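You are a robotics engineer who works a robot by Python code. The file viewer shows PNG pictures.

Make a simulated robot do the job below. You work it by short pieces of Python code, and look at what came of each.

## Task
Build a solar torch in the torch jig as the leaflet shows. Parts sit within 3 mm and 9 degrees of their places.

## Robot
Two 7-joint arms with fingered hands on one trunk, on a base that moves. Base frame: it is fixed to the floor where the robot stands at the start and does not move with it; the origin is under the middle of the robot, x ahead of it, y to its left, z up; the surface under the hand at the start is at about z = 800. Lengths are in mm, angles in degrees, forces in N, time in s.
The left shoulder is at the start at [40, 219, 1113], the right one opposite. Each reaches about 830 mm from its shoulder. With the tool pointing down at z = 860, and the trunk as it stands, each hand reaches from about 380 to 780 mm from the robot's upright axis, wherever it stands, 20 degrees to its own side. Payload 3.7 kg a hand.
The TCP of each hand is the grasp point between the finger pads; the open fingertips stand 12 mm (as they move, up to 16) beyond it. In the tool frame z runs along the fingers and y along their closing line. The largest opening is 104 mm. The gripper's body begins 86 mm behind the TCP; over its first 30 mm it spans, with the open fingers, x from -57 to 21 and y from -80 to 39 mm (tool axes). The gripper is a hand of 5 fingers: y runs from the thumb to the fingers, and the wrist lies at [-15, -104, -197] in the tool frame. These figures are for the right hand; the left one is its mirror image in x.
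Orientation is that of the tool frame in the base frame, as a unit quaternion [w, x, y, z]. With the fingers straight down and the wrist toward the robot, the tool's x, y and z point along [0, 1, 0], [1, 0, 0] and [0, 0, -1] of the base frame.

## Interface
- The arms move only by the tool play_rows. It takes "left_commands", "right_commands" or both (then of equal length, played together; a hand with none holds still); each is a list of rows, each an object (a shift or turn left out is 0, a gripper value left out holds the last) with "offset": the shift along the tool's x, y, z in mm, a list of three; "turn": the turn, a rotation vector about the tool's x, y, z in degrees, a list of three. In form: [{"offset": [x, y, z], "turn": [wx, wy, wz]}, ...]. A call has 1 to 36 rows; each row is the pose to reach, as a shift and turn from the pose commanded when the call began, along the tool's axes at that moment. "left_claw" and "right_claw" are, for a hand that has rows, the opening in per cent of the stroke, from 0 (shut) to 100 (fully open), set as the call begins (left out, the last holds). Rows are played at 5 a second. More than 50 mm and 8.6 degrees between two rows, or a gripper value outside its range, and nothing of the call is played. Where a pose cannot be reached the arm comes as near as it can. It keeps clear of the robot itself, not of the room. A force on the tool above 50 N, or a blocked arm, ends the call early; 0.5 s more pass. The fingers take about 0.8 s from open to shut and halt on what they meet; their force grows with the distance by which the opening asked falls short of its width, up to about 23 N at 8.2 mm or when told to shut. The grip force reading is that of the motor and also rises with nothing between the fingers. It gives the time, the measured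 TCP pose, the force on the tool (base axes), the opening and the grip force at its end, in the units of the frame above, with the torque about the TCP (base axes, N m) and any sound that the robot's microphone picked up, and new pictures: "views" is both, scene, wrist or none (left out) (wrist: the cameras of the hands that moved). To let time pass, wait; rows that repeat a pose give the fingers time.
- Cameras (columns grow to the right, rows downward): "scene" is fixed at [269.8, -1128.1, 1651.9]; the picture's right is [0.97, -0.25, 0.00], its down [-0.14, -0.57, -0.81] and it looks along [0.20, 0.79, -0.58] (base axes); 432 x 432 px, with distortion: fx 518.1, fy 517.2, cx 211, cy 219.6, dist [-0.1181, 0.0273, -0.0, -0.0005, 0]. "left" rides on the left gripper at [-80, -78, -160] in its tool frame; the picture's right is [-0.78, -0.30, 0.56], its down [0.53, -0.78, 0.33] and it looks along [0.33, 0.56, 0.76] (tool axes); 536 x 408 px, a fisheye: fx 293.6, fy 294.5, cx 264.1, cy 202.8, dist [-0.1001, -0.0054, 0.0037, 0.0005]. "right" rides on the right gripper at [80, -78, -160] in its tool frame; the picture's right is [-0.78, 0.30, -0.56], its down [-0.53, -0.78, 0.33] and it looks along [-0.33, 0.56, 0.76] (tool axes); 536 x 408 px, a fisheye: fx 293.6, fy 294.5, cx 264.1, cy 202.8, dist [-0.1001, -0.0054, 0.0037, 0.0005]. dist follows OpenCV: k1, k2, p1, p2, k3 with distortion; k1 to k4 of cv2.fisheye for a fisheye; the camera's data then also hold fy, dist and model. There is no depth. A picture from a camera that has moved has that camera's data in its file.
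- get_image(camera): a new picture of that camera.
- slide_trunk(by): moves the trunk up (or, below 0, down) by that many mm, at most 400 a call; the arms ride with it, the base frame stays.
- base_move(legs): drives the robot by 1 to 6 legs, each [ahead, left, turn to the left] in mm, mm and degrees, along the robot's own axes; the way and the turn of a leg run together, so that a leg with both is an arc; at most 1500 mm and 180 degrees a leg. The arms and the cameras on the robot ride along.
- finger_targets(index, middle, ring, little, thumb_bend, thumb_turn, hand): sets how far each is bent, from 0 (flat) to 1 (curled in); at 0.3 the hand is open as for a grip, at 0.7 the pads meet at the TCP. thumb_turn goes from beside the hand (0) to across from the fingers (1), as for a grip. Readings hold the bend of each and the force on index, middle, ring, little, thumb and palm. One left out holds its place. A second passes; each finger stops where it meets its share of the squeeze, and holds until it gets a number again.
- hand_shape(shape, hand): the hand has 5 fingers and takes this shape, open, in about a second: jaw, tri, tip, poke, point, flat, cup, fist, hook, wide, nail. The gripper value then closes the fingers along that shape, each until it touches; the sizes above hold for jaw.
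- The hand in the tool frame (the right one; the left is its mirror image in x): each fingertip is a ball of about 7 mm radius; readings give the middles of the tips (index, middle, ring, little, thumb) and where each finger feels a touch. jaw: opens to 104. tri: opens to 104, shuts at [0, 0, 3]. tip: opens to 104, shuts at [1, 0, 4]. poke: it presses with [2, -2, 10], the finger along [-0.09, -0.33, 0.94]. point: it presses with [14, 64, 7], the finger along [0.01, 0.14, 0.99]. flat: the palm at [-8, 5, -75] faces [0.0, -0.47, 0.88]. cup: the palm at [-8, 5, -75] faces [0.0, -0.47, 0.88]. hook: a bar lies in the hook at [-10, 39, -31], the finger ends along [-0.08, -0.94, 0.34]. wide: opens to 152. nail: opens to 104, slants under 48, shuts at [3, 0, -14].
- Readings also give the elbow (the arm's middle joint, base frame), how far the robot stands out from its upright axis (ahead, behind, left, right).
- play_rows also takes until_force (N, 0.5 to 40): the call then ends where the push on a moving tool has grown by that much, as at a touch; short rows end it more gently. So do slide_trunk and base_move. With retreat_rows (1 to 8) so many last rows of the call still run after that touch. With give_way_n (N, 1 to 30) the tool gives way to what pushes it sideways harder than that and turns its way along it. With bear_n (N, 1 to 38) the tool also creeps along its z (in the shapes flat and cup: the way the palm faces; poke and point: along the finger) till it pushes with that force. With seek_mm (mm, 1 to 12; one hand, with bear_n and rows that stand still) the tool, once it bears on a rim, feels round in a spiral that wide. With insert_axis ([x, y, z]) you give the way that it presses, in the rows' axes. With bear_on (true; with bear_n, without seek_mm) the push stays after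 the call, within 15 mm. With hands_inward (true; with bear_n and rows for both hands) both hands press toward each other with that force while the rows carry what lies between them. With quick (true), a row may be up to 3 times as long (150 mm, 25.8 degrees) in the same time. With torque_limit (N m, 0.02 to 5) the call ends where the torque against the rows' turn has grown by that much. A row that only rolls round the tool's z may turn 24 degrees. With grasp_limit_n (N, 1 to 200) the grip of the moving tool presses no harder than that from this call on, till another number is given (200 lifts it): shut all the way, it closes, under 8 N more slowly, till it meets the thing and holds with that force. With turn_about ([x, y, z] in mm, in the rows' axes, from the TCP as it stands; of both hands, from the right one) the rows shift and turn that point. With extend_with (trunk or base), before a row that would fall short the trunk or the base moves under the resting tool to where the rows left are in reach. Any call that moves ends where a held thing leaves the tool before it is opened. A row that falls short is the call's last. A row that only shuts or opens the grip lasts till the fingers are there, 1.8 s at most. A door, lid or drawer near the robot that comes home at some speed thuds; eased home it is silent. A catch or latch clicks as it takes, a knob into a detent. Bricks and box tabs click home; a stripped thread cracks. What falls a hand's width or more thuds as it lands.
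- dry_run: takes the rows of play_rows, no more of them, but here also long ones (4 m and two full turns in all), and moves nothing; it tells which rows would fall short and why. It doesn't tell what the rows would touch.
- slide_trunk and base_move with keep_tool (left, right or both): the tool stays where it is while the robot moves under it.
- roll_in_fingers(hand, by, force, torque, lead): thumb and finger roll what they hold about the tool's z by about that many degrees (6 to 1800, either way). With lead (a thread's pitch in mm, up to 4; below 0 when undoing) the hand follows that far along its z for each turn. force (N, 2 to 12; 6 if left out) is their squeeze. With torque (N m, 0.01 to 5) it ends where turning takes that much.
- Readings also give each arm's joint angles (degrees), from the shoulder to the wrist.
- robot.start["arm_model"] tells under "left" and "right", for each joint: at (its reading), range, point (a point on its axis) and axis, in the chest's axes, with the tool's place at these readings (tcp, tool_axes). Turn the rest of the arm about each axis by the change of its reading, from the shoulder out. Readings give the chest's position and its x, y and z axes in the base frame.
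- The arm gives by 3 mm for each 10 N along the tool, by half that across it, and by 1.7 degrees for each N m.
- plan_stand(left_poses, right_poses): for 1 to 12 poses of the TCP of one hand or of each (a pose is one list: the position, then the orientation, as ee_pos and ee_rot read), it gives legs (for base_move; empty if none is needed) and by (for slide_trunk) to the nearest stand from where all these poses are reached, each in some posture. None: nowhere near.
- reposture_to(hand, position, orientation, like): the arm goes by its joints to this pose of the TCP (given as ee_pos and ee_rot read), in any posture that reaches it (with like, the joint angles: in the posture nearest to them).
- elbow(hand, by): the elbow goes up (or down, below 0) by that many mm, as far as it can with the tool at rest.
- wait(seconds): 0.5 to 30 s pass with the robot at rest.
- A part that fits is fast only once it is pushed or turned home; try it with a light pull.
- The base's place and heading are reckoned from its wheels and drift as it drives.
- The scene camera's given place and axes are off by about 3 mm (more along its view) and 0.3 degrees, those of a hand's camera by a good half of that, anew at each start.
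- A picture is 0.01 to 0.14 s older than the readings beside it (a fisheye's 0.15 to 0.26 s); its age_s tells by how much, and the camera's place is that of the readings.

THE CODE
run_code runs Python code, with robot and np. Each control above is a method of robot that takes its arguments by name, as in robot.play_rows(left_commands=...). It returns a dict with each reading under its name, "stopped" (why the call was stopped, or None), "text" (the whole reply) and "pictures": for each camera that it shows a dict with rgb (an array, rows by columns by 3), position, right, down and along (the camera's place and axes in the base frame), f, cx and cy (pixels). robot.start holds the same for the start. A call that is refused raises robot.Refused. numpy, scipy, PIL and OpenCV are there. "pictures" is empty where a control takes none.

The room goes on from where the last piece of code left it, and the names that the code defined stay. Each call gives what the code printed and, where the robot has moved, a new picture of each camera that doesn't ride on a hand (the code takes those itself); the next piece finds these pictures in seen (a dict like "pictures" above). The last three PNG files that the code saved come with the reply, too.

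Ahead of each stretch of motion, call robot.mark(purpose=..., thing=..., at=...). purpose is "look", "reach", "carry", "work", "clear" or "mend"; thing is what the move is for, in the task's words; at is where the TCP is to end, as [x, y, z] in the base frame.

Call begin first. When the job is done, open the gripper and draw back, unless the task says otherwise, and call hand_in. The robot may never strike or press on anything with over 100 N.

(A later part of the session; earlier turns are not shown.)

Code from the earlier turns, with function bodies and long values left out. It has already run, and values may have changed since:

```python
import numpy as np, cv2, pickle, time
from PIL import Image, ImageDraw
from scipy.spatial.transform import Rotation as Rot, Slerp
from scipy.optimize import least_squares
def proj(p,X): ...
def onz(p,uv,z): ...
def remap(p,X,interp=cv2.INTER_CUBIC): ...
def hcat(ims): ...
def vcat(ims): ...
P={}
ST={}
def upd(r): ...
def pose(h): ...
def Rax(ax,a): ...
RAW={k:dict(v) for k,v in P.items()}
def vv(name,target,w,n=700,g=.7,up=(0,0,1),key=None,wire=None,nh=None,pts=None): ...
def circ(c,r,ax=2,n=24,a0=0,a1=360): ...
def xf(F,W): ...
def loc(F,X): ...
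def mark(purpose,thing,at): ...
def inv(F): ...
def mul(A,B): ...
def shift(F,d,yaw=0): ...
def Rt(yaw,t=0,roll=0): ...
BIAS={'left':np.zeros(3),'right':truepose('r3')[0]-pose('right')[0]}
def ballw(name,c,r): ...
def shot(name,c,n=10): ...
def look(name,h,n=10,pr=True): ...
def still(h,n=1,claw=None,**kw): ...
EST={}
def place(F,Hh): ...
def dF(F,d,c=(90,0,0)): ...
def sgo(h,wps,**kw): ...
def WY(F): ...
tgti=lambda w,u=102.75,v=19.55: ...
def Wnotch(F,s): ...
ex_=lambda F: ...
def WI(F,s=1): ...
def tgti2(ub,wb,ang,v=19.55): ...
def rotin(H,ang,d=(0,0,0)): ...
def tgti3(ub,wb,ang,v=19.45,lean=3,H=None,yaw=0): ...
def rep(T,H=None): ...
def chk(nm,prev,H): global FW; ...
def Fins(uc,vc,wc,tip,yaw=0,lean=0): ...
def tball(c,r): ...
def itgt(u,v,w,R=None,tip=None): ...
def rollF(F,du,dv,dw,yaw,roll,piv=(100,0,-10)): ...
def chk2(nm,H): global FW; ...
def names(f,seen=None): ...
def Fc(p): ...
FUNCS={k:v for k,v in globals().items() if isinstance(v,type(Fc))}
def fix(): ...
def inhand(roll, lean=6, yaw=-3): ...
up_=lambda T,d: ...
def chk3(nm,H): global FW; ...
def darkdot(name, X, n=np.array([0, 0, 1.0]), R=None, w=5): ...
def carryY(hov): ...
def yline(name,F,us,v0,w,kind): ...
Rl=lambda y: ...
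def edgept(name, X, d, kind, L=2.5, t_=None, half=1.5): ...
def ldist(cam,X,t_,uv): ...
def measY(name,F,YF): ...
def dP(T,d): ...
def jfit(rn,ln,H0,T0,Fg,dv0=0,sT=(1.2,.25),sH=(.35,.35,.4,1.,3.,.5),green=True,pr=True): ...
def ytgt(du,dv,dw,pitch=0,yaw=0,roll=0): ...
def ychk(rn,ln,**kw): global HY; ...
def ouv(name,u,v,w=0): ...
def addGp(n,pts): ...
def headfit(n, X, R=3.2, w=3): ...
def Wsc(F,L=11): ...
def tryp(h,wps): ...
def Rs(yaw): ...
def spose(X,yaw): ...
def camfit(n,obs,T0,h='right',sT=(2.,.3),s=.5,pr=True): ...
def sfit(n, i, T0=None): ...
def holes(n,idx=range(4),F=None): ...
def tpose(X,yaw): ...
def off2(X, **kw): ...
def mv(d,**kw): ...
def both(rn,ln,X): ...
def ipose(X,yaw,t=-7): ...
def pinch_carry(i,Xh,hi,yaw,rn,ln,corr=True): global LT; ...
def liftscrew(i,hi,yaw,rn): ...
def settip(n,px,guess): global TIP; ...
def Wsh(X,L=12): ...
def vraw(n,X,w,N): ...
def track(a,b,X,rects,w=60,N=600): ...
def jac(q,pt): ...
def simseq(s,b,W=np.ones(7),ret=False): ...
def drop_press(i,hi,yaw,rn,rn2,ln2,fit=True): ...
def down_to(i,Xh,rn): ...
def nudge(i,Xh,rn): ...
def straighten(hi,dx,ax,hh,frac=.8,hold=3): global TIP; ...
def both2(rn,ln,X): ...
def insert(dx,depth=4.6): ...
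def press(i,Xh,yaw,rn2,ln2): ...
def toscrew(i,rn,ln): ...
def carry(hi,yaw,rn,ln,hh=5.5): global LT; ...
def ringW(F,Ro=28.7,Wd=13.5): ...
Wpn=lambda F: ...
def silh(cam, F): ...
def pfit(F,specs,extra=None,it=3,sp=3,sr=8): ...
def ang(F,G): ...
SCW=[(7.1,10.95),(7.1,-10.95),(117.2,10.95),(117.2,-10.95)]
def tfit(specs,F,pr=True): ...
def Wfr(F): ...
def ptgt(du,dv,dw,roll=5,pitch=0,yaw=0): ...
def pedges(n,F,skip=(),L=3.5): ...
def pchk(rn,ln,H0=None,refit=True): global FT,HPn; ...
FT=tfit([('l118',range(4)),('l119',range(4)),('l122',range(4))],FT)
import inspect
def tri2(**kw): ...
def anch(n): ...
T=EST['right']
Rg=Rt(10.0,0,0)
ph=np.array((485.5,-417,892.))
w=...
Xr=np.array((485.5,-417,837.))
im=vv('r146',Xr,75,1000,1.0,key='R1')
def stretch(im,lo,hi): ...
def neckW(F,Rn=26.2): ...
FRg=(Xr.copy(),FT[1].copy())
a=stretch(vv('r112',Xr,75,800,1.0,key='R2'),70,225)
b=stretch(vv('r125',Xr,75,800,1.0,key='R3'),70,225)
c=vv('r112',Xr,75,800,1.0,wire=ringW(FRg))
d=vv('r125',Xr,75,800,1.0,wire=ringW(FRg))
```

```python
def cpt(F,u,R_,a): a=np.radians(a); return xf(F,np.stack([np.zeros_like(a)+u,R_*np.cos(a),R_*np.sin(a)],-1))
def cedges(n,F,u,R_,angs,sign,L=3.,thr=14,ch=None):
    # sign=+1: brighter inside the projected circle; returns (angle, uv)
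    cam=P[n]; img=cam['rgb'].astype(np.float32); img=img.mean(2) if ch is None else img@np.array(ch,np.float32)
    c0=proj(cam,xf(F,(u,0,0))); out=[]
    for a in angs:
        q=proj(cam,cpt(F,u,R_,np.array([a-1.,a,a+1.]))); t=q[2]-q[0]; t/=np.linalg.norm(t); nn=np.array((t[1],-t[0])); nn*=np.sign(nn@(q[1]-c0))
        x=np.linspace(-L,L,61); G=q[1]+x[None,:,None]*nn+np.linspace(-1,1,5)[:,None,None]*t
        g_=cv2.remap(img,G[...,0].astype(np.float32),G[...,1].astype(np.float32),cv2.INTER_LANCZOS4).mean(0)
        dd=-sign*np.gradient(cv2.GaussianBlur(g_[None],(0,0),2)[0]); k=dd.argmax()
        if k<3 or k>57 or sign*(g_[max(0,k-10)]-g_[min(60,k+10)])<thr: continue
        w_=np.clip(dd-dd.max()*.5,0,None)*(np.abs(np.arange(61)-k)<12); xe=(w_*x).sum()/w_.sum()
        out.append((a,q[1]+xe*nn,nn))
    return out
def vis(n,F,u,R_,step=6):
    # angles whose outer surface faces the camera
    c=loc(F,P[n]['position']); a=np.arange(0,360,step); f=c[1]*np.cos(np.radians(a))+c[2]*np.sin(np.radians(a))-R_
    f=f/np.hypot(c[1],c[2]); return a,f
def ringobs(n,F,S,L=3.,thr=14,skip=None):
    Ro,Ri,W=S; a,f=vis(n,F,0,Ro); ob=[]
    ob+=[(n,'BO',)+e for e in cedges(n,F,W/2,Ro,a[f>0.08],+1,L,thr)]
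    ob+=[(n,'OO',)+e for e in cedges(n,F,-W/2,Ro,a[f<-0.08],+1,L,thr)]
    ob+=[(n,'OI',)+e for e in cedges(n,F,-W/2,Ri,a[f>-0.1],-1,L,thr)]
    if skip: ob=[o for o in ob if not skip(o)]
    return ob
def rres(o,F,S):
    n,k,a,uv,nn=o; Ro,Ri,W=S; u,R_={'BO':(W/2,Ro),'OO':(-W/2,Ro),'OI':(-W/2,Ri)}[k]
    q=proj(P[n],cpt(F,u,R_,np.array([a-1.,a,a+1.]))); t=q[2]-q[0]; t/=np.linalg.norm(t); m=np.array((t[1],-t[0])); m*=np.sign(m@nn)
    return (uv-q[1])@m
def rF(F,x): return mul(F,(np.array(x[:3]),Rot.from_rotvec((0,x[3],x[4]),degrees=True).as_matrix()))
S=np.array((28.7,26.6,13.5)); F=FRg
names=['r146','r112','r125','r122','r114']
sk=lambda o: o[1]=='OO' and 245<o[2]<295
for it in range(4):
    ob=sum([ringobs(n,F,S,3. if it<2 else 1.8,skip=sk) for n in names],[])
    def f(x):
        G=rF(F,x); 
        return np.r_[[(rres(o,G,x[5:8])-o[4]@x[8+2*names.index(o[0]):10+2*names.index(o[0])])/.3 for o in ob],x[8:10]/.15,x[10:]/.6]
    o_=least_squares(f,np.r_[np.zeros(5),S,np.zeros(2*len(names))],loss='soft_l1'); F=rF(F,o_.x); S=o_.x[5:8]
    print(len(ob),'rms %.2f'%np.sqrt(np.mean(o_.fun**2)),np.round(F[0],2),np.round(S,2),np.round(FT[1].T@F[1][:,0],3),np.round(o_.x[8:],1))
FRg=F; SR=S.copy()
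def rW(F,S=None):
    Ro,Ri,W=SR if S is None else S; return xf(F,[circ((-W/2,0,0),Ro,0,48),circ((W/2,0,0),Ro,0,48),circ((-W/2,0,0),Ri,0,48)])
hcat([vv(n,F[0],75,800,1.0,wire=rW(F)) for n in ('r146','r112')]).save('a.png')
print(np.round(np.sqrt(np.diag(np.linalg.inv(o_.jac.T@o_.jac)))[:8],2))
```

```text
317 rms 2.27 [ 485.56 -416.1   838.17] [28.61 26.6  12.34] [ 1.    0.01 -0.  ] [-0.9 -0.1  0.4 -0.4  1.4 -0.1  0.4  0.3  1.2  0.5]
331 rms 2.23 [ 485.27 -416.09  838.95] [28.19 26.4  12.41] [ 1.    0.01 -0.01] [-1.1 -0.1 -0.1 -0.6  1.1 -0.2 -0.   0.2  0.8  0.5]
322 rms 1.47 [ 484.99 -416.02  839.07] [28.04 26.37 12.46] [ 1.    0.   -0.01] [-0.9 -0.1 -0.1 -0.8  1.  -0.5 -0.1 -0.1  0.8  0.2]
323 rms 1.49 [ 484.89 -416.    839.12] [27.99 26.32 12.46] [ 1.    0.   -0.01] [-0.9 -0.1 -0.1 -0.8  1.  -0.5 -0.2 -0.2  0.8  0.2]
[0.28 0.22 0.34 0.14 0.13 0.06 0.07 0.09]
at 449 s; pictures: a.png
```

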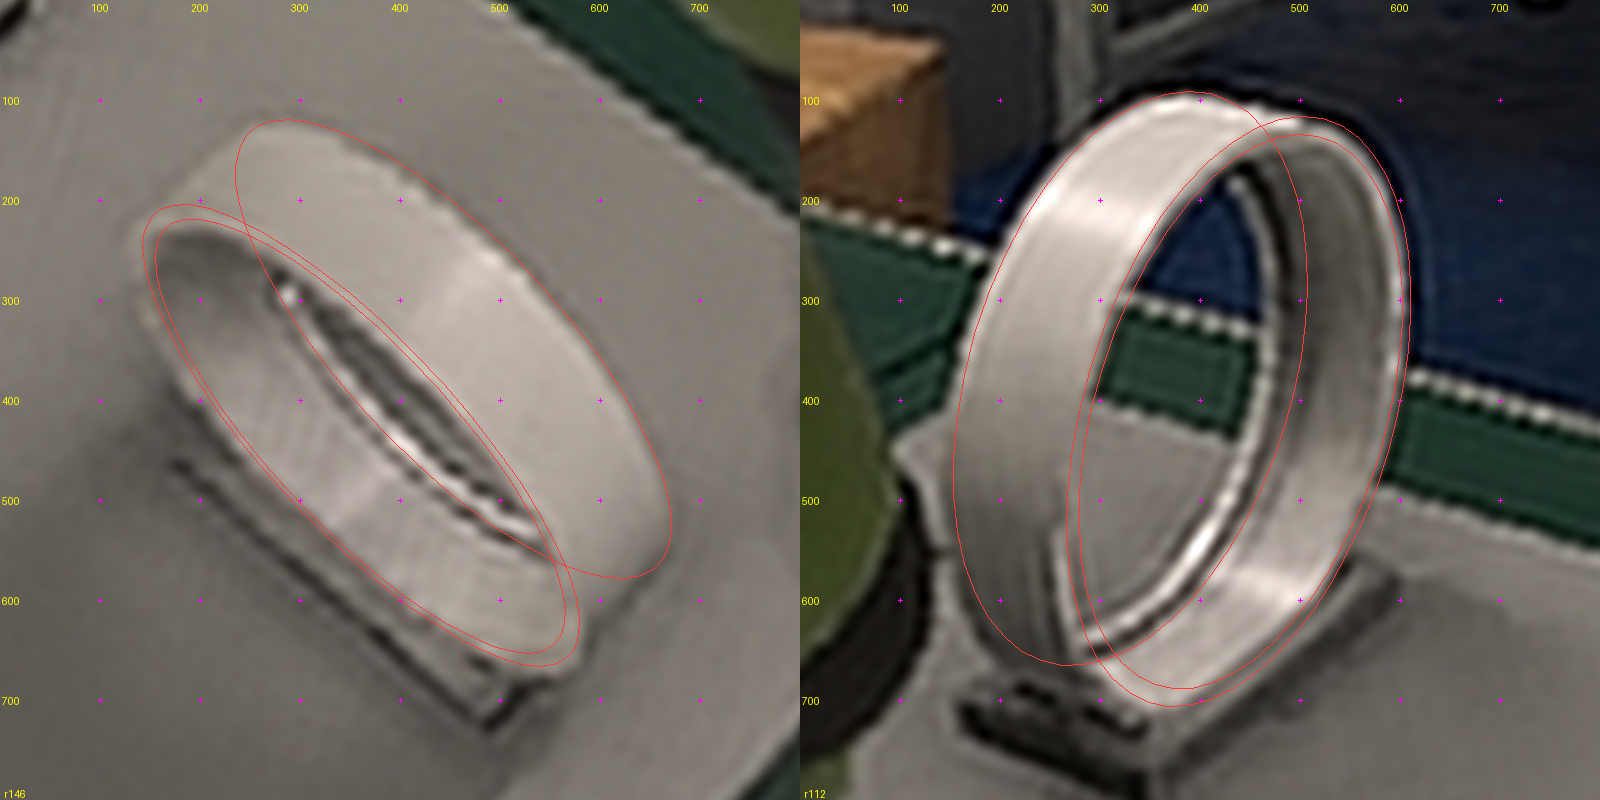

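```python
FRg=(np.array((485.2,-415.6,838.4)),FT[1].copy())
Rg=Rt(9.7,0,0)
PG=np.array((0.5,0.3,2.8))
pg=xf(FRg,(0.8,0,0))-Rg@PG
print(pg)
r=sgo('right',[(pg+np.array((0,0,12.)),Rg,25),(pg,Rg,8)],claw=70,hold=4)
look('r147','right')
print(r['right_fingertips'])
def tipsW(T,tips): return sum([ballw(xf(T,t),rr) for t,rr in ((tips[0],7),(tips[4],7.5))],[])
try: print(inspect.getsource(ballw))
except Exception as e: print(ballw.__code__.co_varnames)
vv('r147',FRg[0],100,1000,0.9,wire=rW(FRg)).save('a.png')
```

```text
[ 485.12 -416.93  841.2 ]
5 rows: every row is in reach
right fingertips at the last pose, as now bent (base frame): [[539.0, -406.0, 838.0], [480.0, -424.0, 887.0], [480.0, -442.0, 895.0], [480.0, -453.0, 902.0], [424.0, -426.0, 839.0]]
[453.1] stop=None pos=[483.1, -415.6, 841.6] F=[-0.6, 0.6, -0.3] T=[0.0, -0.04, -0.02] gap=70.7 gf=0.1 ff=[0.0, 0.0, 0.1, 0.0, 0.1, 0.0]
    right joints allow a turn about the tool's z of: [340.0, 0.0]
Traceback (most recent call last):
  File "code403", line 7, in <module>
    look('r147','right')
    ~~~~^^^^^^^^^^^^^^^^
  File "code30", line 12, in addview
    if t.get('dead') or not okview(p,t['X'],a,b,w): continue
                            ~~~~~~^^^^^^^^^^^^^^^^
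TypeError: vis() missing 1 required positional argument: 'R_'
at 453 s; pictures: scene
```

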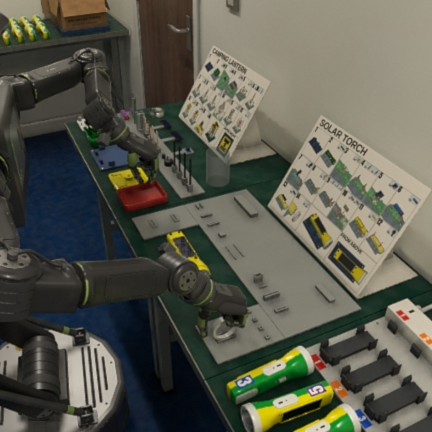

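```python
rvis=vis
print([k for k,v in FUNCS.items() if globals().get(k) is not v])
vis=FUNCS['vis']
def ringobs(n,F,S,L=3.,thr=14,skip=None):
    Ro,Ri,W=S; a,f=rvis(n,F,0,Ro); ob=[]
    ob+=[(n,'BO',)+e for e in cedges(n,F,W/2,Ro,a[f>0.08],+1,L,thr)]
    ob+=[(n,'OO',)+e for e in cedges(n,F,-W/2,Ro,a[f<-0.08],+1,L,thr)]
    ob+=[(n,'OI',)+e for e in cedges(n,F,-W/2,Ri,a[f>-0.1],-1,L,thr)]
    if skip: ob=[o for o in ob if not skip(o)]
    return ob
look('r147','right')
print(ST['right_fingertips'])
vv('r147',FRg[0],100,1000,0.9,wire=rW(FRg)).save('a.png')
```

```text
['vis', 'names']
r147 15 before 0.31 after 0.20 [-0.3  -1.13 -0.01 -0.02 -0.04 -0.1 ]
  true [ 482.82 -416.83  841.23] bias [-0.28 -1.23 -0.37] yaw 10.0 bolts 0
[[0.6, 42.8, 3.7], [-8.9, -3.8, -47.0], [-25.4, -7.5, -55.0], [-37.0, -8.6, -62.3], [-0.7, -43.8, 3.1]]
at 453 s; pictures: a.png
```

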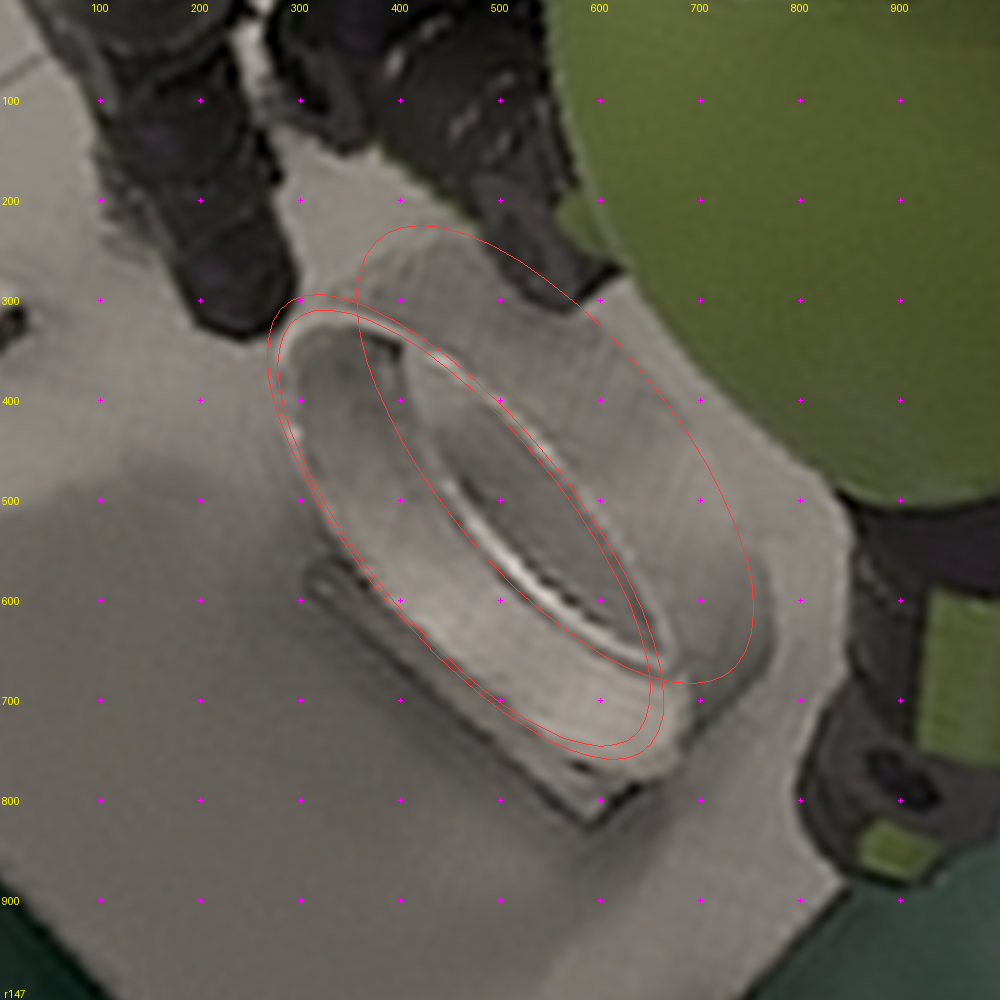

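```python
names=FUNCS['names']
im=vv('r147',FRg[0],80,1000,1.0,key='R4'); stretch(im,60,200).save('a.png')
def ringfit(n,F,S,L=(3,3,2,2),thr=8,skip=None,sp=(3,3,1.0),sr=2.,kinds=('BO','OO','OI')):
    F0=F
    for Lk in L:
        ob=[o for o in ringobs(n,F,S,Lk,thr,skip) if o[1] in kinds]
        def f(x):
            G=rF(F,x); return np.r_[[rres(o,G,S)/.3 for o in ob],(loc(F0,G[0]))/np.array(sp),np.degrees(F0[1].T@G[1][:,0])[1:]/sr]
        o_=least_squares(f,np.zeros(5),loss='cauchy'); F=rF(F,o_.x)
    print(n,len(ob),'med res px %.2f'%(np.median(np.abs(o_.fun[:-5]))*.3),'shift',np.round(loc(F0,F[0]),2),'axis deg',np.round(np.degrees(F0[1].T@F[1][:,0])[1:],1))
    return F,ob
SR=np.array((28.2,26.5,12.5))
F,ob=ringfit('r147',shift(FRg,(0.3,-2,0)),SR)
T=EST['right']; print('ring in tool',np.round(loc(T,F[0]),2),np.round(T[1].T@F[1][:,0],3))
vv('r147',FRg[0],80,1000,0.9,wire=rW(F)+[ballw('r147',xf(T,ST['right_fingertips'][0]),7)]).save('b.png')
```

```text
r147 61 med res px 0.20 shift [-0.49  0.15  0.1 ] axis deg [1.4 0.1]
ring in tool [1.   0.71 2.73] [-1.    0.02 -0.  ]
at 453 s; pictures: a.png, b.png
```

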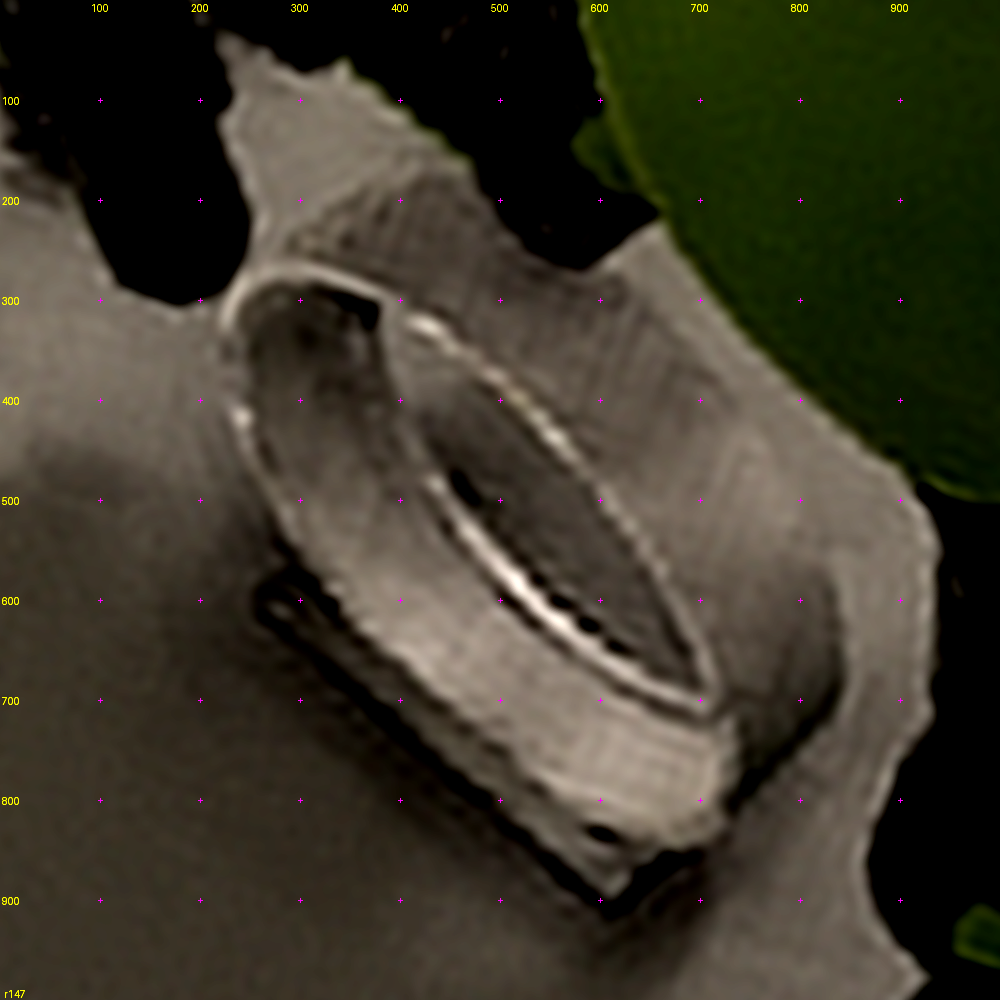

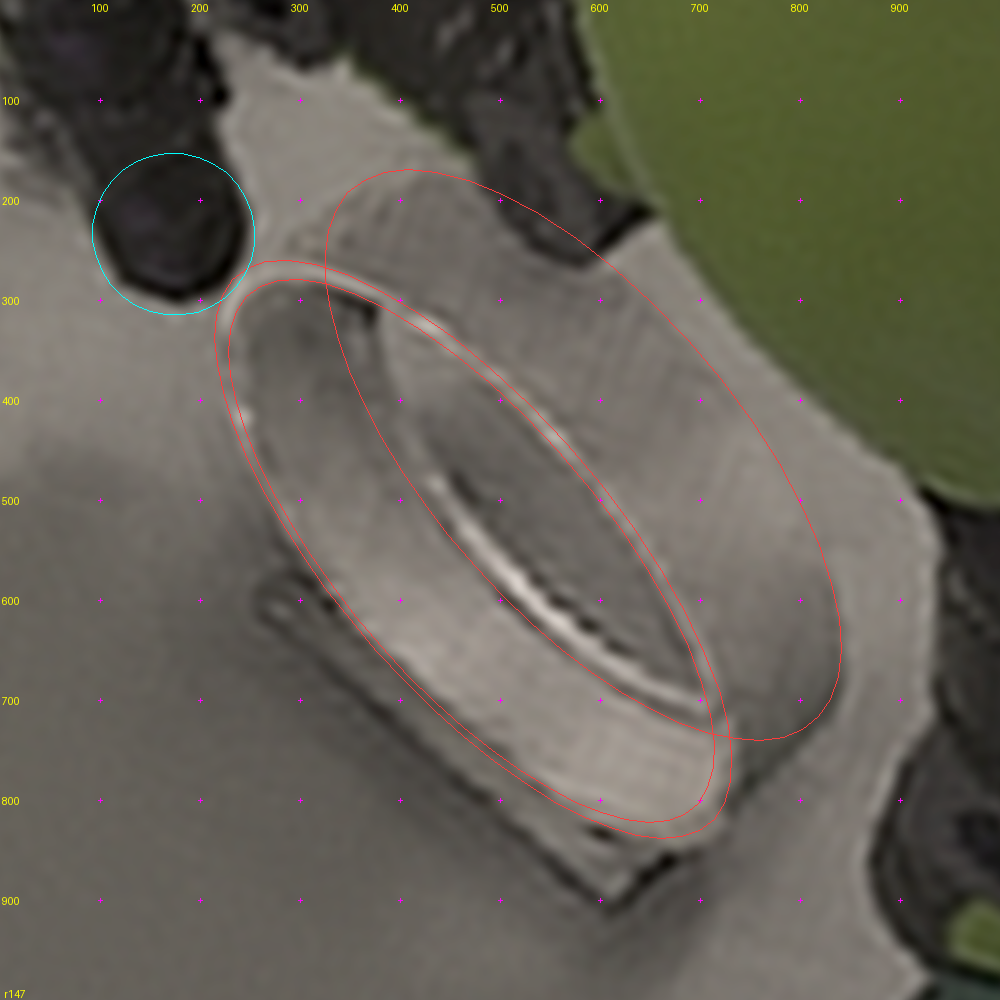

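```python
r=still('right',3,claw=0,grasp_limit_n=12)
look('r148','right')
T=EST['right']
F2,ob=ringfit('r148',F,SR)
print('ring in tool',np.round(loc(T,F2[0]),2),np.round(T[1].T@F2[1][:,0],3))
vv('r148',FRg[0],90,1000,0.9,wire=rW(F2)).save('b.png')
```

```text
[455.0] stop=None pos=[483.3, -415.7, 841.9] F=[1.7, -0.5, 1.1] T=[-0.03, -0.02, 0.02] gap=50.9 gf=12.4 ff=[11.6, 0.0, 0.0, 0.0, 10.8, 0.0]
    right joints allow a turn about the tool's z of: [340.0, 0.0]
   tips [0.6, 33.0, 4.5] [0.2, -33.6, 3.1] touch [[-0.1, 27.7, 3.9], None, None, None, [0.7, -29.2, 2.5]] meanF [0.42, 0.05, 0.09]
r148 15 before 0.53 after 0.18 [-0.4  -0.26 -0.25 -0.07 -0.02 -0.01]
  true [ 482.87 -416.82  841.64] bias [-0.43 -1.12 -0.26] yaw 10.0 bolts 0
r148 58 med res px 0.32 shift [-1.62 -3.69  3.92] axis deg [-0.2  1.2]
ring in tool [ 2.55 -3.06 -0.78] [-1.    0.02 -0.02]
at 455 s; pictures: scene, b.png
```

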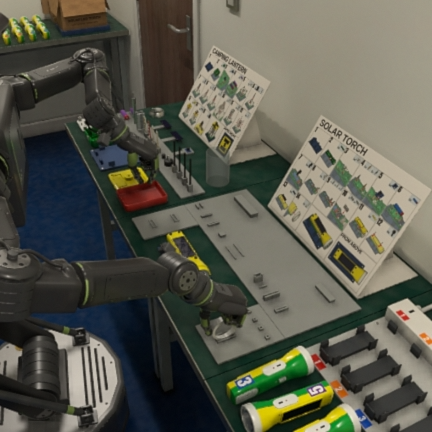

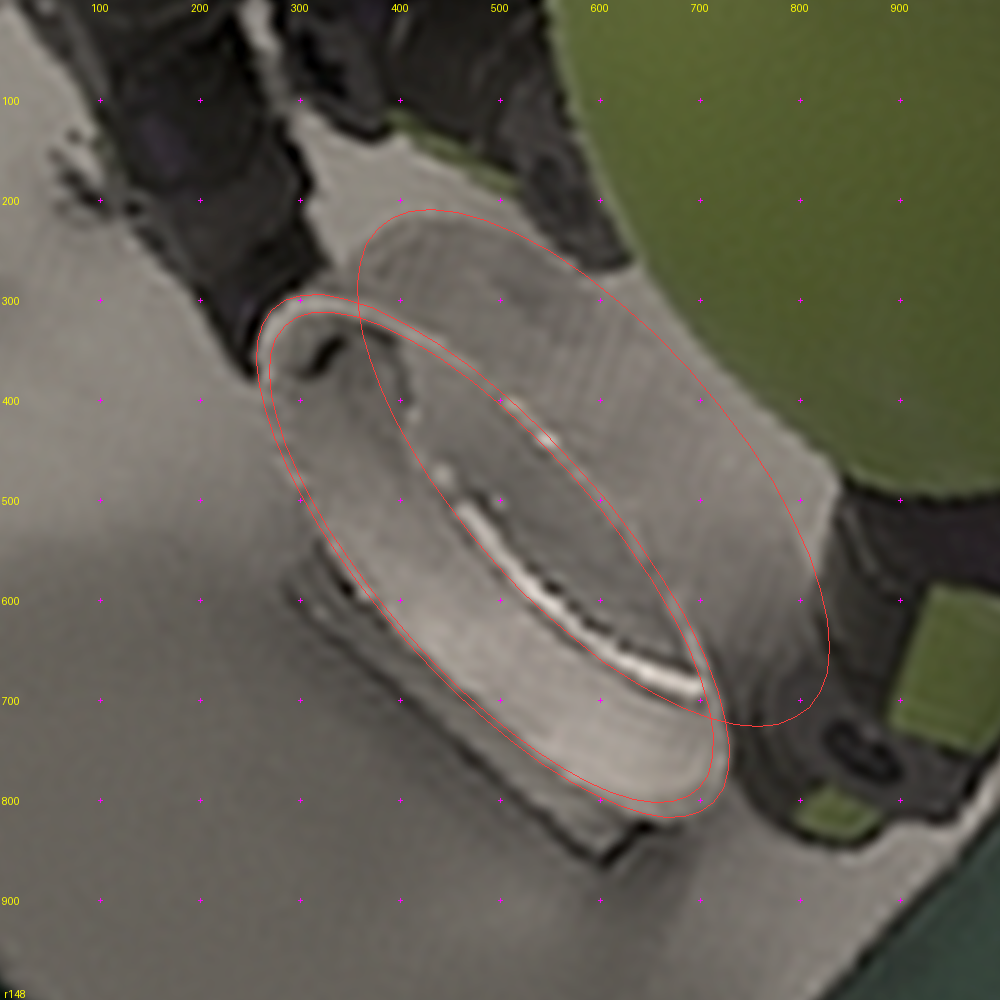

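```python
T=EST['right']
HR=mul(inv(T),(xf(T,(0.4,-0.4,3.3)),F2[1]))
# ring axes in the tool: axis along -x, level
HR=(np.array((0.4,-0.4,3.3)),np.array([[-1,0,0],[0,1,0],[0,0,-1.]]))
def rtgt(uc,dv,dw,th,yaw=0): return place(mul(shift(FT,(uc,dv,dw),yaw),(np.zeros(3),Rax((0,1,0),-th))),HR)
Tq=rtgt(187,0,2.5,6)
print(Tq)
mark('carry','white ring',rtgt(164.5,0,0,0)[0])
w=[(T[0]+np.array((0,0,12.)),T[1],8),(rtgt(260,0,14,3)[0],rtgt(260,0,14,3)[1],35),(rtgt(205,0,5,6)[0],Tq[1],30),(Tq[0],Tq[1],10)]
r=sgo('right',w,hold=4)
look('r149','right'); look('l130','left'); 
print(r['right_fingertips'],r['right_touch'])
T=EST['right']; Fr=mul(T,HR)
hcat([vv(n,xf(FT,(175,0,0)),100,800,0.8,wire=rW(Fr)+neckW(FT)) for n in ('r149','l130')]).save('a.png')
hcat([vv(n,xf(FT,(175,0,0)),100,800,0.8) for n in ('r149','l130')]).save('b.png')
```

```text
(array([ 473.67, -279.07,  848.4 ]), array([[-0.17,  0.99,  0.02],
       [ 0.98,  0.17, -0.1 ],
       [-0.1 ,  0.  , -0.99]]))
9 rows: every row is in reach
right fingertips at the last pose, as now bent (base frame): [[506.0, -273.0, 843.0], [470.0, -282.0, 903.0], [469.0, -297.0, 913.0], [471.0, -308.0, 919.0], [440.0, -284.0, 844.0]]
[457.7] stop=None pos=[473.5, -278.3, 846.1] F=[-0.2, 0.3, 0.1] T=[-0.02, 0.0, -0.06] gap=51.0 gf=11.6 ff=[11.1, 0.0, 0.1, 0.1, 11.1, 0.1]
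    right joints allow a turn about the tool's z of: [320.0, -30.0]
r149 71 before 1.04 after 0.20 [-0.7   0.01  0.15 -0.1   0.04  0.09]
  true [ 473.95 -279.24  847.22] bias [ 0.45 -0.94  1.12] yaw 9.5 bolts 1
l130 44 before 0.58 after 0.10 [-0.38  0.41 -0.33 -0.07  0.01  0.02]
  true [398.94  84.31 913.48] bias [ 0.54 -0.19  0.68] yaw -10.1 bolts 3
[[1.4, 32.5, 4.3], [-8.9, -1.9, -59.3], [-25.0, -3.3, -65.4], [-37.5, -6.0, -69.7], [0.2, -33.6, 3.1]] [[0.0, 28.0, 4.0], None, None, None, [0.2, -28.8, 2.9]]
at 458 s; pictures: scene, a.png, b.png
```

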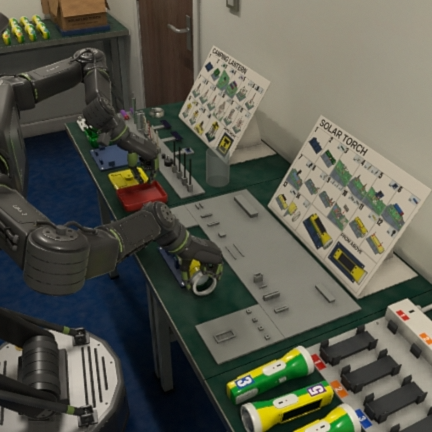

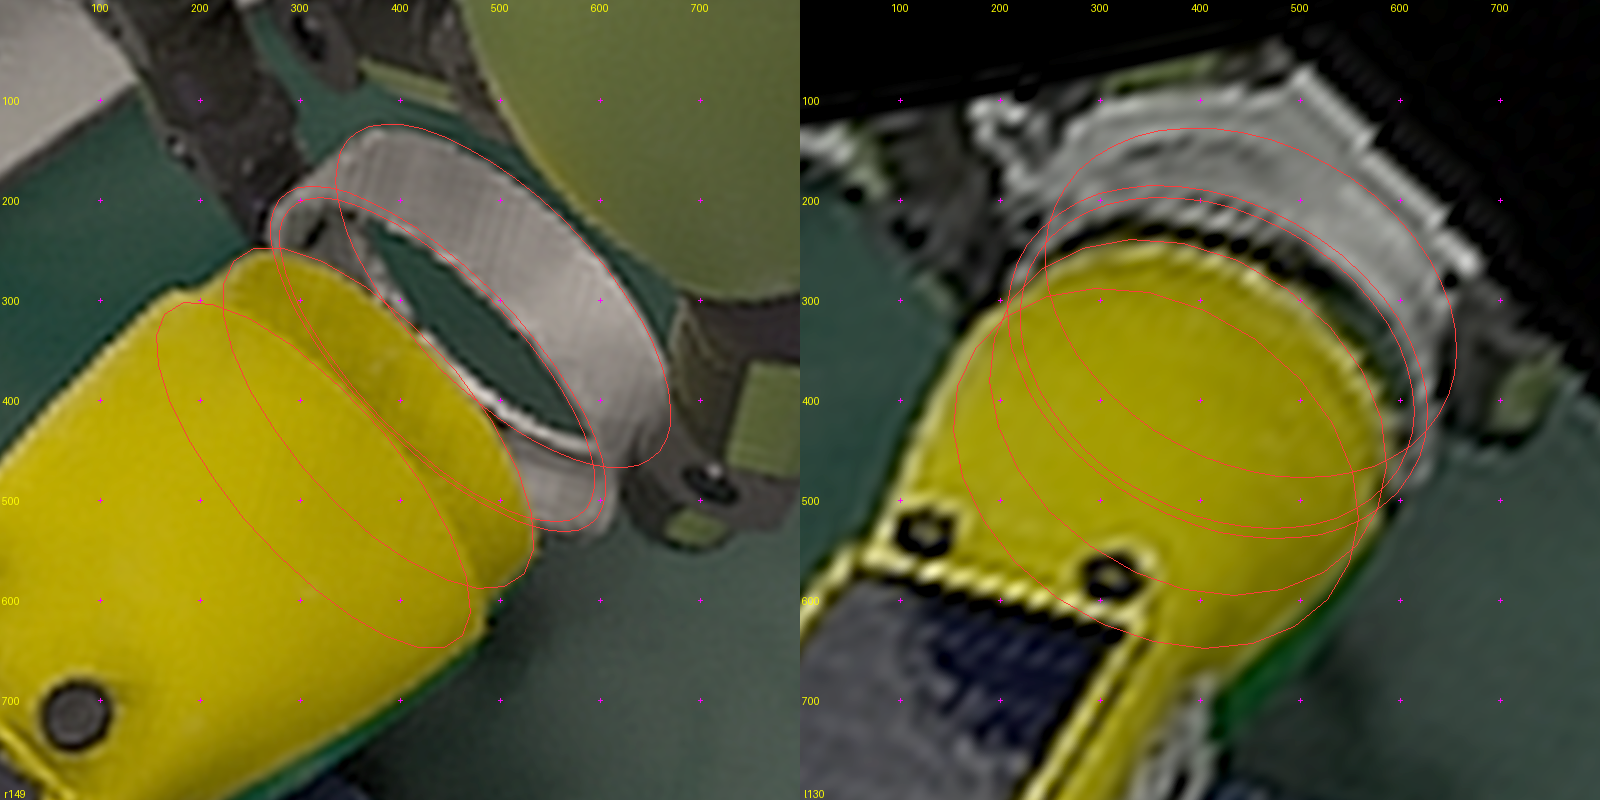

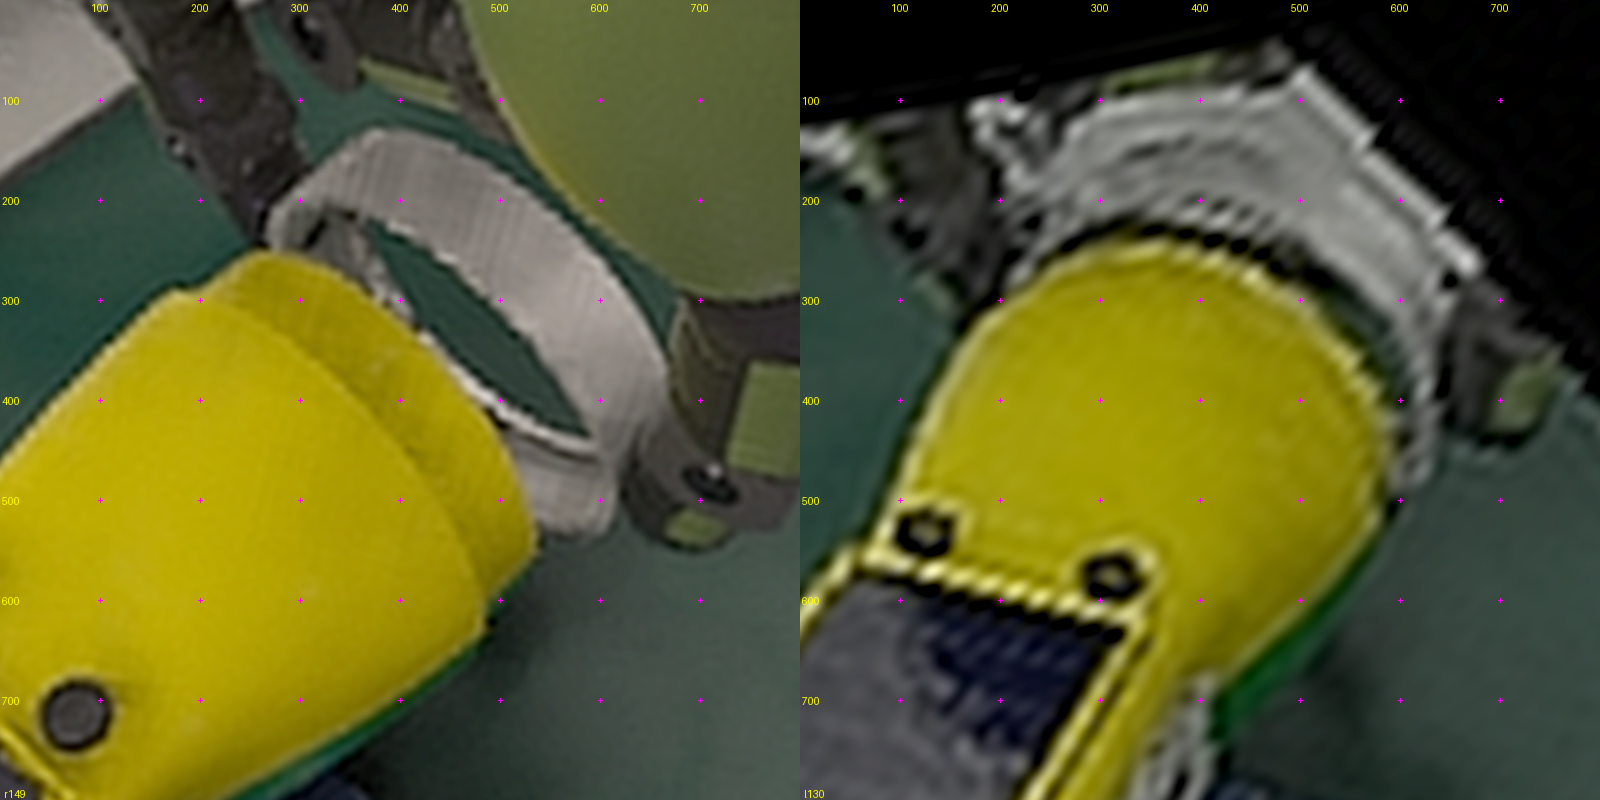

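```python
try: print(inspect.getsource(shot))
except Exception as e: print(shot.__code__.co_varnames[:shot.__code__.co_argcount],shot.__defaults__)
print({k:(np.round(v,2) if k!='rgb' and not isinstance(v,str) else '') for k,v in P['s20'].items() if k!='rgb' and not isinstance(v,(dict,str))})
ims=[robot.get_image(camera='scene')['pictures']['scene']['rgb'].astype(float) for i in range(8)]
P['s21']=dict(P['s20']); P['s21']['rgb']=np.mean(ims,0).round().astype(np.uint8)
a=vv('s21',xf(FT,(175,0,0)),130,800,0.7,wire=rW(Fr)+neckW(FT)); b=vv('s21',xf(FT,(175,0,0)),130,800,0.7)
hcat([a,b]).save('a.png')
print(FT[1].T@(P['s21']['position']-xf(FT,(175,0,0))))
```

```text
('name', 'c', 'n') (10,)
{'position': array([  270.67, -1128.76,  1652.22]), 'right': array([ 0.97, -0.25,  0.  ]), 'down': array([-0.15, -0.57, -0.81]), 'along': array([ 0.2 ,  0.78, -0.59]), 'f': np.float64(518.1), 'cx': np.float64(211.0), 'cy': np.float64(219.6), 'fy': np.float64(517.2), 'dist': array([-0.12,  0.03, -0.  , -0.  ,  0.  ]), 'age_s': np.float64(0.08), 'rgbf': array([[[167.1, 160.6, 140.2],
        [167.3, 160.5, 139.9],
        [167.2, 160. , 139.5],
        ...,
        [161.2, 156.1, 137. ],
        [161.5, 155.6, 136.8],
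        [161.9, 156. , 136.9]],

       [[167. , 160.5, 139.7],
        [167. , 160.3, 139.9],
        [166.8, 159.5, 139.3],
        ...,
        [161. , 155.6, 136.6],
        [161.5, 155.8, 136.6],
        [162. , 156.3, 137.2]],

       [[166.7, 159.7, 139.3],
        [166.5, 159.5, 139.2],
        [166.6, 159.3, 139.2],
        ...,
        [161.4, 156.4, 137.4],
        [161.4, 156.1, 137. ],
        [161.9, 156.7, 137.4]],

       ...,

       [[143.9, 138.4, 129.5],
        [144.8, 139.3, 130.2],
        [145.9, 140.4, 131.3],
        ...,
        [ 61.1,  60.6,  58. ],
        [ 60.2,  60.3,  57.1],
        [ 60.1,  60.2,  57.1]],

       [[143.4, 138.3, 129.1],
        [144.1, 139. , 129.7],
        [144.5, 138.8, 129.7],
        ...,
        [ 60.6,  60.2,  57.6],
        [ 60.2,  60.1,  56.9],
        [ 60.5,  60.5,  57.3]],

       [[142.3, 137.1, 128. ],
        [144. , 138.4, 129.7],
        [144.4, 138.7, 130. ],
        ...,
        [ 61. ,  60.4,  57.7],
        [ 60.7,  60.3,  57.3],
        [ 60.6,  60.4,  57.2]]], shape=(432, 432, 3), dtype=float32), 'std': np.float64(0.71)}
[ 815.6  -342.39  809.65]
at 458 s; pictures: a.png
```

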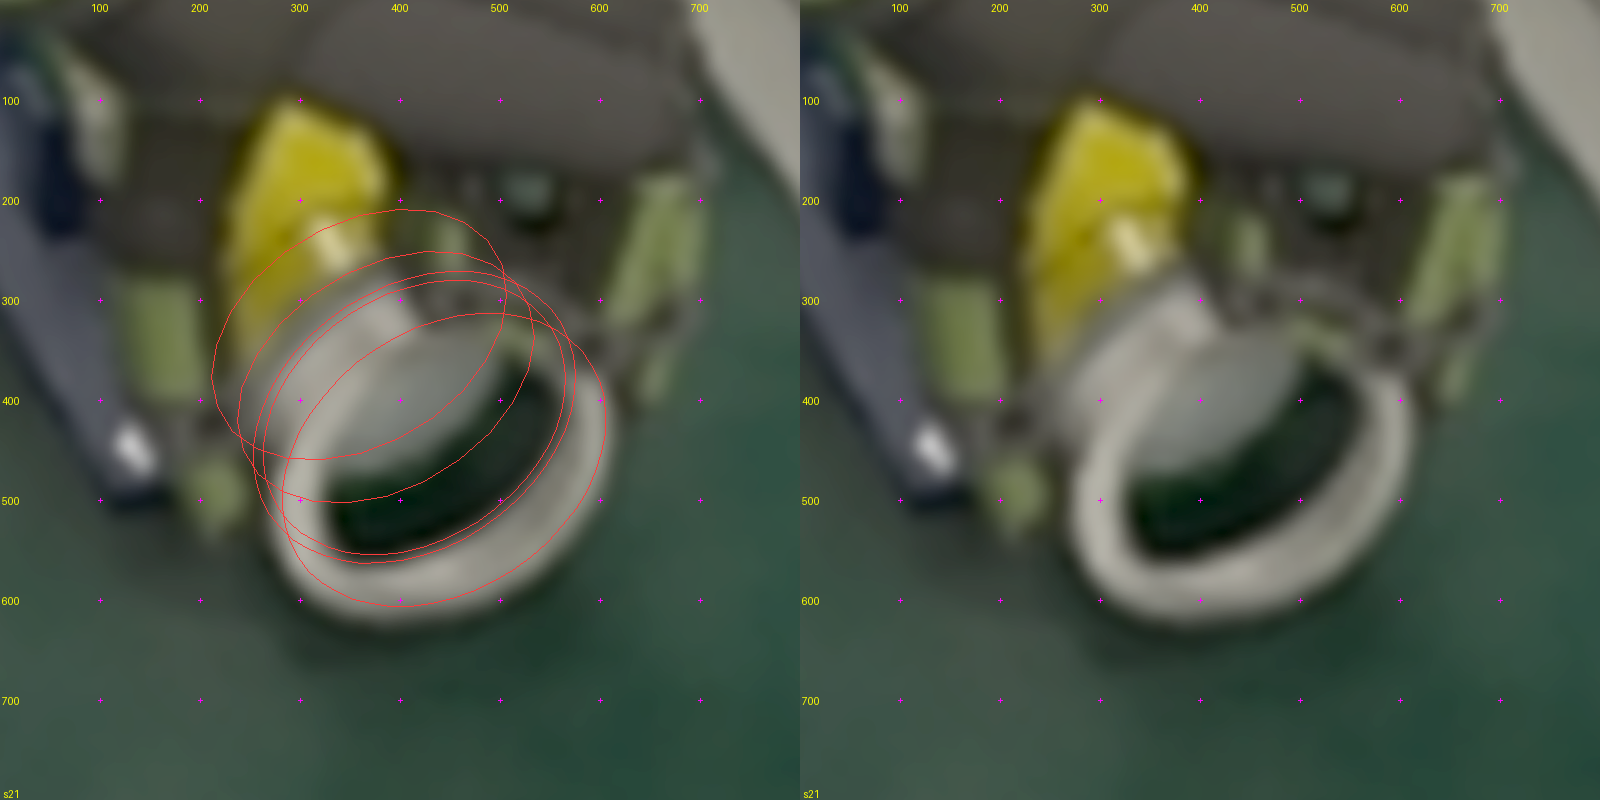

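```python
def cres(n,F,u,R_,e):
    a,uv,nn=e; q=proj(P[n],cpt(F,u,R_,np.array([a-1.,a,a+1.]))); t=q[2]-q[0]; t/=np.linalg.norm(t); m=np.array((t[1],-t[0])); m*=np.sign(m@nn); return (uv-q[1])@m
def showres(n,F,u,R_,es): print([(int(e[0]),round(float(cres(n,F,u,R_,e)),2)) for e in es])
n='r149'
for i in (2,3):
    X=xf(FT,(*SCW[i],17.9)); uv,sc=headfit(n,X,w=2.5); print(i,np.round(loc(FT,onz(P[n],uv,X[2]))-(*SCW[i],17.9),2),sc)
a,f=rvis(n,FT,0,26.2)
eN=cedges(n,FT,169.6,26.2,a[f>0.0],+1,2.5,20,ch=(1,0,-1)); showres(n,FT,169.6,26.2,eN)
eS=cedges(n,FT,158.3,28.2,a[f>0.0],+1,2.5,6,ch=(.5,.5,0)); showres(n,FT,158.3,28.2,eS)
ob=ringobs(n,Fr,SR,2.5,10)
for k in ('BO','OO','OI'): print(k,[(int(o[2]),round(float(rres(o,Fr,SR)),2)) for o in ob if o[1]==k])
n='s21'
e1=cedges(n,Fr,6.25,28.2,np.arange(200,360,8),+1,2,20); showres(n,Fr,6.25,28.2,e1)
e2=cedges(n,Fr,-6.25,26.5,np.arange(260,360,8),-1,2,20); showres(n,Fr,-6.25,26.5,e2)
print('ring nominal in FT',np.round(loc(FT,Fr[0]),2))
```

```text
2 [-0.61 -0.29 -0.  ] 73.19372548934606
3 [-0.62 -0.21 -0.  ] 62.173352119090566
[(36, -0.66), (42, -0.9), (48, -0.51), (54, -0.93), (60, -1.29), (66, -1.26), (72, -1.14), (78, -0.74), (84, -0.91), (90, -0.88), (96, -1.08), (102, -0.93), (108, -0.98), (114, -0.82), (120, -1.24), (126, -1.0), (132, -0.32), (138, -0.18), (144, -0.38), (150, -0.65), (156, -0.66), (162, -0.65), (168, -0.23), (174, -0.04), (180, 0.21), (186, -0.55), (192, -0.95)]
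[(36, -0.49), (42, -0.46), (48, -0.58), (54, -0.76), (60, 1.06), (66, 2.11), (72, -1.22), (78, -0.93), (84, -1.15), (90, -0.89), (96, -1.28), (102, -0.92), (108, -1.03), (114, -0.79), (120, -1.09), (126, -0.82), (132, -0.69), (138, -0.9), (144, -0.6), (150, -0.76), (156, -0.6), (162, -0.43), (168, 0.26), (174, 0.38), (180, 0.04), (186, -0.15), (192, -0.59)]
BO [(42, -0.74), (48, -0.66), (54, -1.05), (60, -0.82), (66, -0.85), (72, -0.8), (78, -0.48), (84, -1.05), (90, -0.51), (96, -0.54), (102, -0.36), (108, -0.52), (114, 0.01), (120, -0.09), (126, 0.3), (132, 0.32), (138, 0.43), (144, 0.55), (150, 0.66), (156, 0.69), (162, -0.01), (168, -0.12), (174, 0.71), (180, -1.92)]
OO [(0, 0.21), (6, 0.59), (12, 0.75), (18, 0.46), (24, 0.23), (204, -0.45), (210, -0.21), (216, 0.07), (222, -0.36), (228, -1.38), (234, -1.56), (282, -0.88), (306, -1.63)]
OI [(30, -0.25), (36, -0.22), (42, 0.27), (48, -1.76), (54, 0.35), (60, -1.0), (66, -1.19), (72, -1.02), (78, -0.86), (84, -1.27), (90, -1.05), (96, -0.82), (102, -0.24), (108, -0.75), (114, -0.5), (120, -0.35), (126, 0.38), (132, -0.01), (138, 0.36), (144, 0.34), (150, 0.94), (156, 0.82), (162, -2.11), (168, 1.19), (186, -0.27), (192, -0.16), (198, -0.25)]
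[(200, 0.78), (208, 0.86), (216, 0.93), (224, 0.93), (232, 0.89), (240, 0.82), (248, 0.66), (256, 0.44), (264, 0.39), (272, 0.63), (280, 0.78), (288, 0.84), (296, 0.91), (304, 0.84), (312, 0.77), (320, 0.7), (328, 0.62), (336, 0.49), (344, 0.34), (352, 0.2)]
[(260, 0.76), (268, 0.6), (276, 0.52), (284, 0.45), (292, 0.44), (300, 0.38), (308, 0.32), (316, 0.29), (324, 0.31), (332, 0.36), (340, 0.57), (348, 0.84), (356, -0.27)]
ring nominal in FT [187.21   0.26   1.32]
at 458 s; pictures: none, as the robot has not moved
```

```python
def anchH(n):
    d=[]
    for i in (2,3):
        X=xf(FT,(*SCW[i],17.9)); uv,sc=headfit(n,X,w=2.5); d.append(onz(P[n],uv,X[2])-X)
    print(n,'head screws off',np.round(np.array(d)@FT[1],2).tolist())
    d=np.mean(d,0); P[n]=dict(P[n]); P[n]['position']=P[n]['position']-d; return d
d=anchH('r149')
EST['right']=(EST['right'][0]-d,EST['right'][1]); BIAS['right']=EST['right'][0]-pose('right')[0]
T=EST['right']; F=mul(T,HR)
for it in range(3):
    ob=[o for o in ringobs('r149',F,SR,2.,10) if (o[1]=='BO' and 40<o[2]<157) or (o[1]=='OI' and 70<o[2]<157) or (o[1]=='OO' and (o[2]<26 or 200<o[2]<225))]
    e1=cedges('s21',F,6.25,28.2,np.arange(216,340,8),+1,2,20); e2=cedges('s21',F,-6.25,26.5,np.arange(268,336,8),-1,2,20)
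    def f(x):
        G=rF(F,x); S=SR+np.array((x[5],x[5],x[6]))
        r1=[(rres(o,G,S)-x[7]*(1 if o[1]!='OI' else -1))/.3 for o in ob]
        r2=[(cres('s21',G,S[2]/2,S[0],e)-x[8]-e[2]@x[9:11])/.2 for e in e1]+[(cres('s21',G,-S[2]/2,S[1],e)+x[8]-e[2]@x[9:11])/.2 for e in e2]
        c=loc(T,G[0]); ax=T[1].T@G[1][:,0]
        return np.r_[r1,r2,(c[1]+.4)/.6,(c[0]-.4)/1.5,(c[2]-3.3)/2.5,np.degrees(ax[1])/1.5,np.degrees(ax[2])/3,x[5]/.3,x[6]/.4,x[7]/.2,x[8]/.2,x[9:11]/.35]
    o_=least_squares(f,np.zeros(11),loss='soft_l1'); F=rF(F,o_.x)
print('in FT',np.round(loc(FT,F[0]),2),'axis',np.round(np.degrees(FT[1].T@F[1][:,0]),1),'tool',np.round(loc(T,F[0]),2),np.round(o_.x[5:],2))
print('sd',np.round(np.sqrt(np.diag(np.linalg.inv(o_.jac.T@o_.jac))),2))
a,f_=rvis('r149',FT,0,26.2); eN=cedges('r149',FT,169.6,26.2,a[f_>0.0],+1,2.5,20,ch=(1,0,-1)); showres('r149',FT,169.6,26.2,eN)
Fring=F
hcat([vv('r149',xf(FT,(175,0,0)),90,900,0.8,wire=rW(F)+neckW(FT)),vv('s21',xf(FT,(175,0,0)),130,900,0.7,wire=rW(F)+neckW(FT))]).save('a.png')
```

```text
r149 head screws off [[-0.61, -0.29, 0.0], [-0.62, -0.21, 0.0]]
in FT [188.09   0.65   0.56] axis [56.9  1.4  6.6] tool [ 0.21 -0.26  4.09] [ 0.12  0.25 -0.04  0.13 -0.02  0.07]
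sd [0.28 0.29 0.58 0.4  0.27 0.15 0.25 0.18 0.06 0.2  0.26]
[(36, -0.39), (42, -0.3), (48, 0.04), (54, 0.03), (60, -0.47), (66, -0.43), (72, -0.24), (78, 0.17), (84, 0.06), (90, 0.02), (96, -0.21), (102, -0.06), (108, -0.14), (114, 0.02), (120, -0.25), (126, -0.35), (132, 0.48), (138, 0.42), (144, 0.37), (150, -0.04), (156, 0.12), (162, -0.05), (168, 0.34), (174, 0.36), (180, 0.29), (186, -0.73), (192, -1.25)]
at 458 s; pictures: a.png
```

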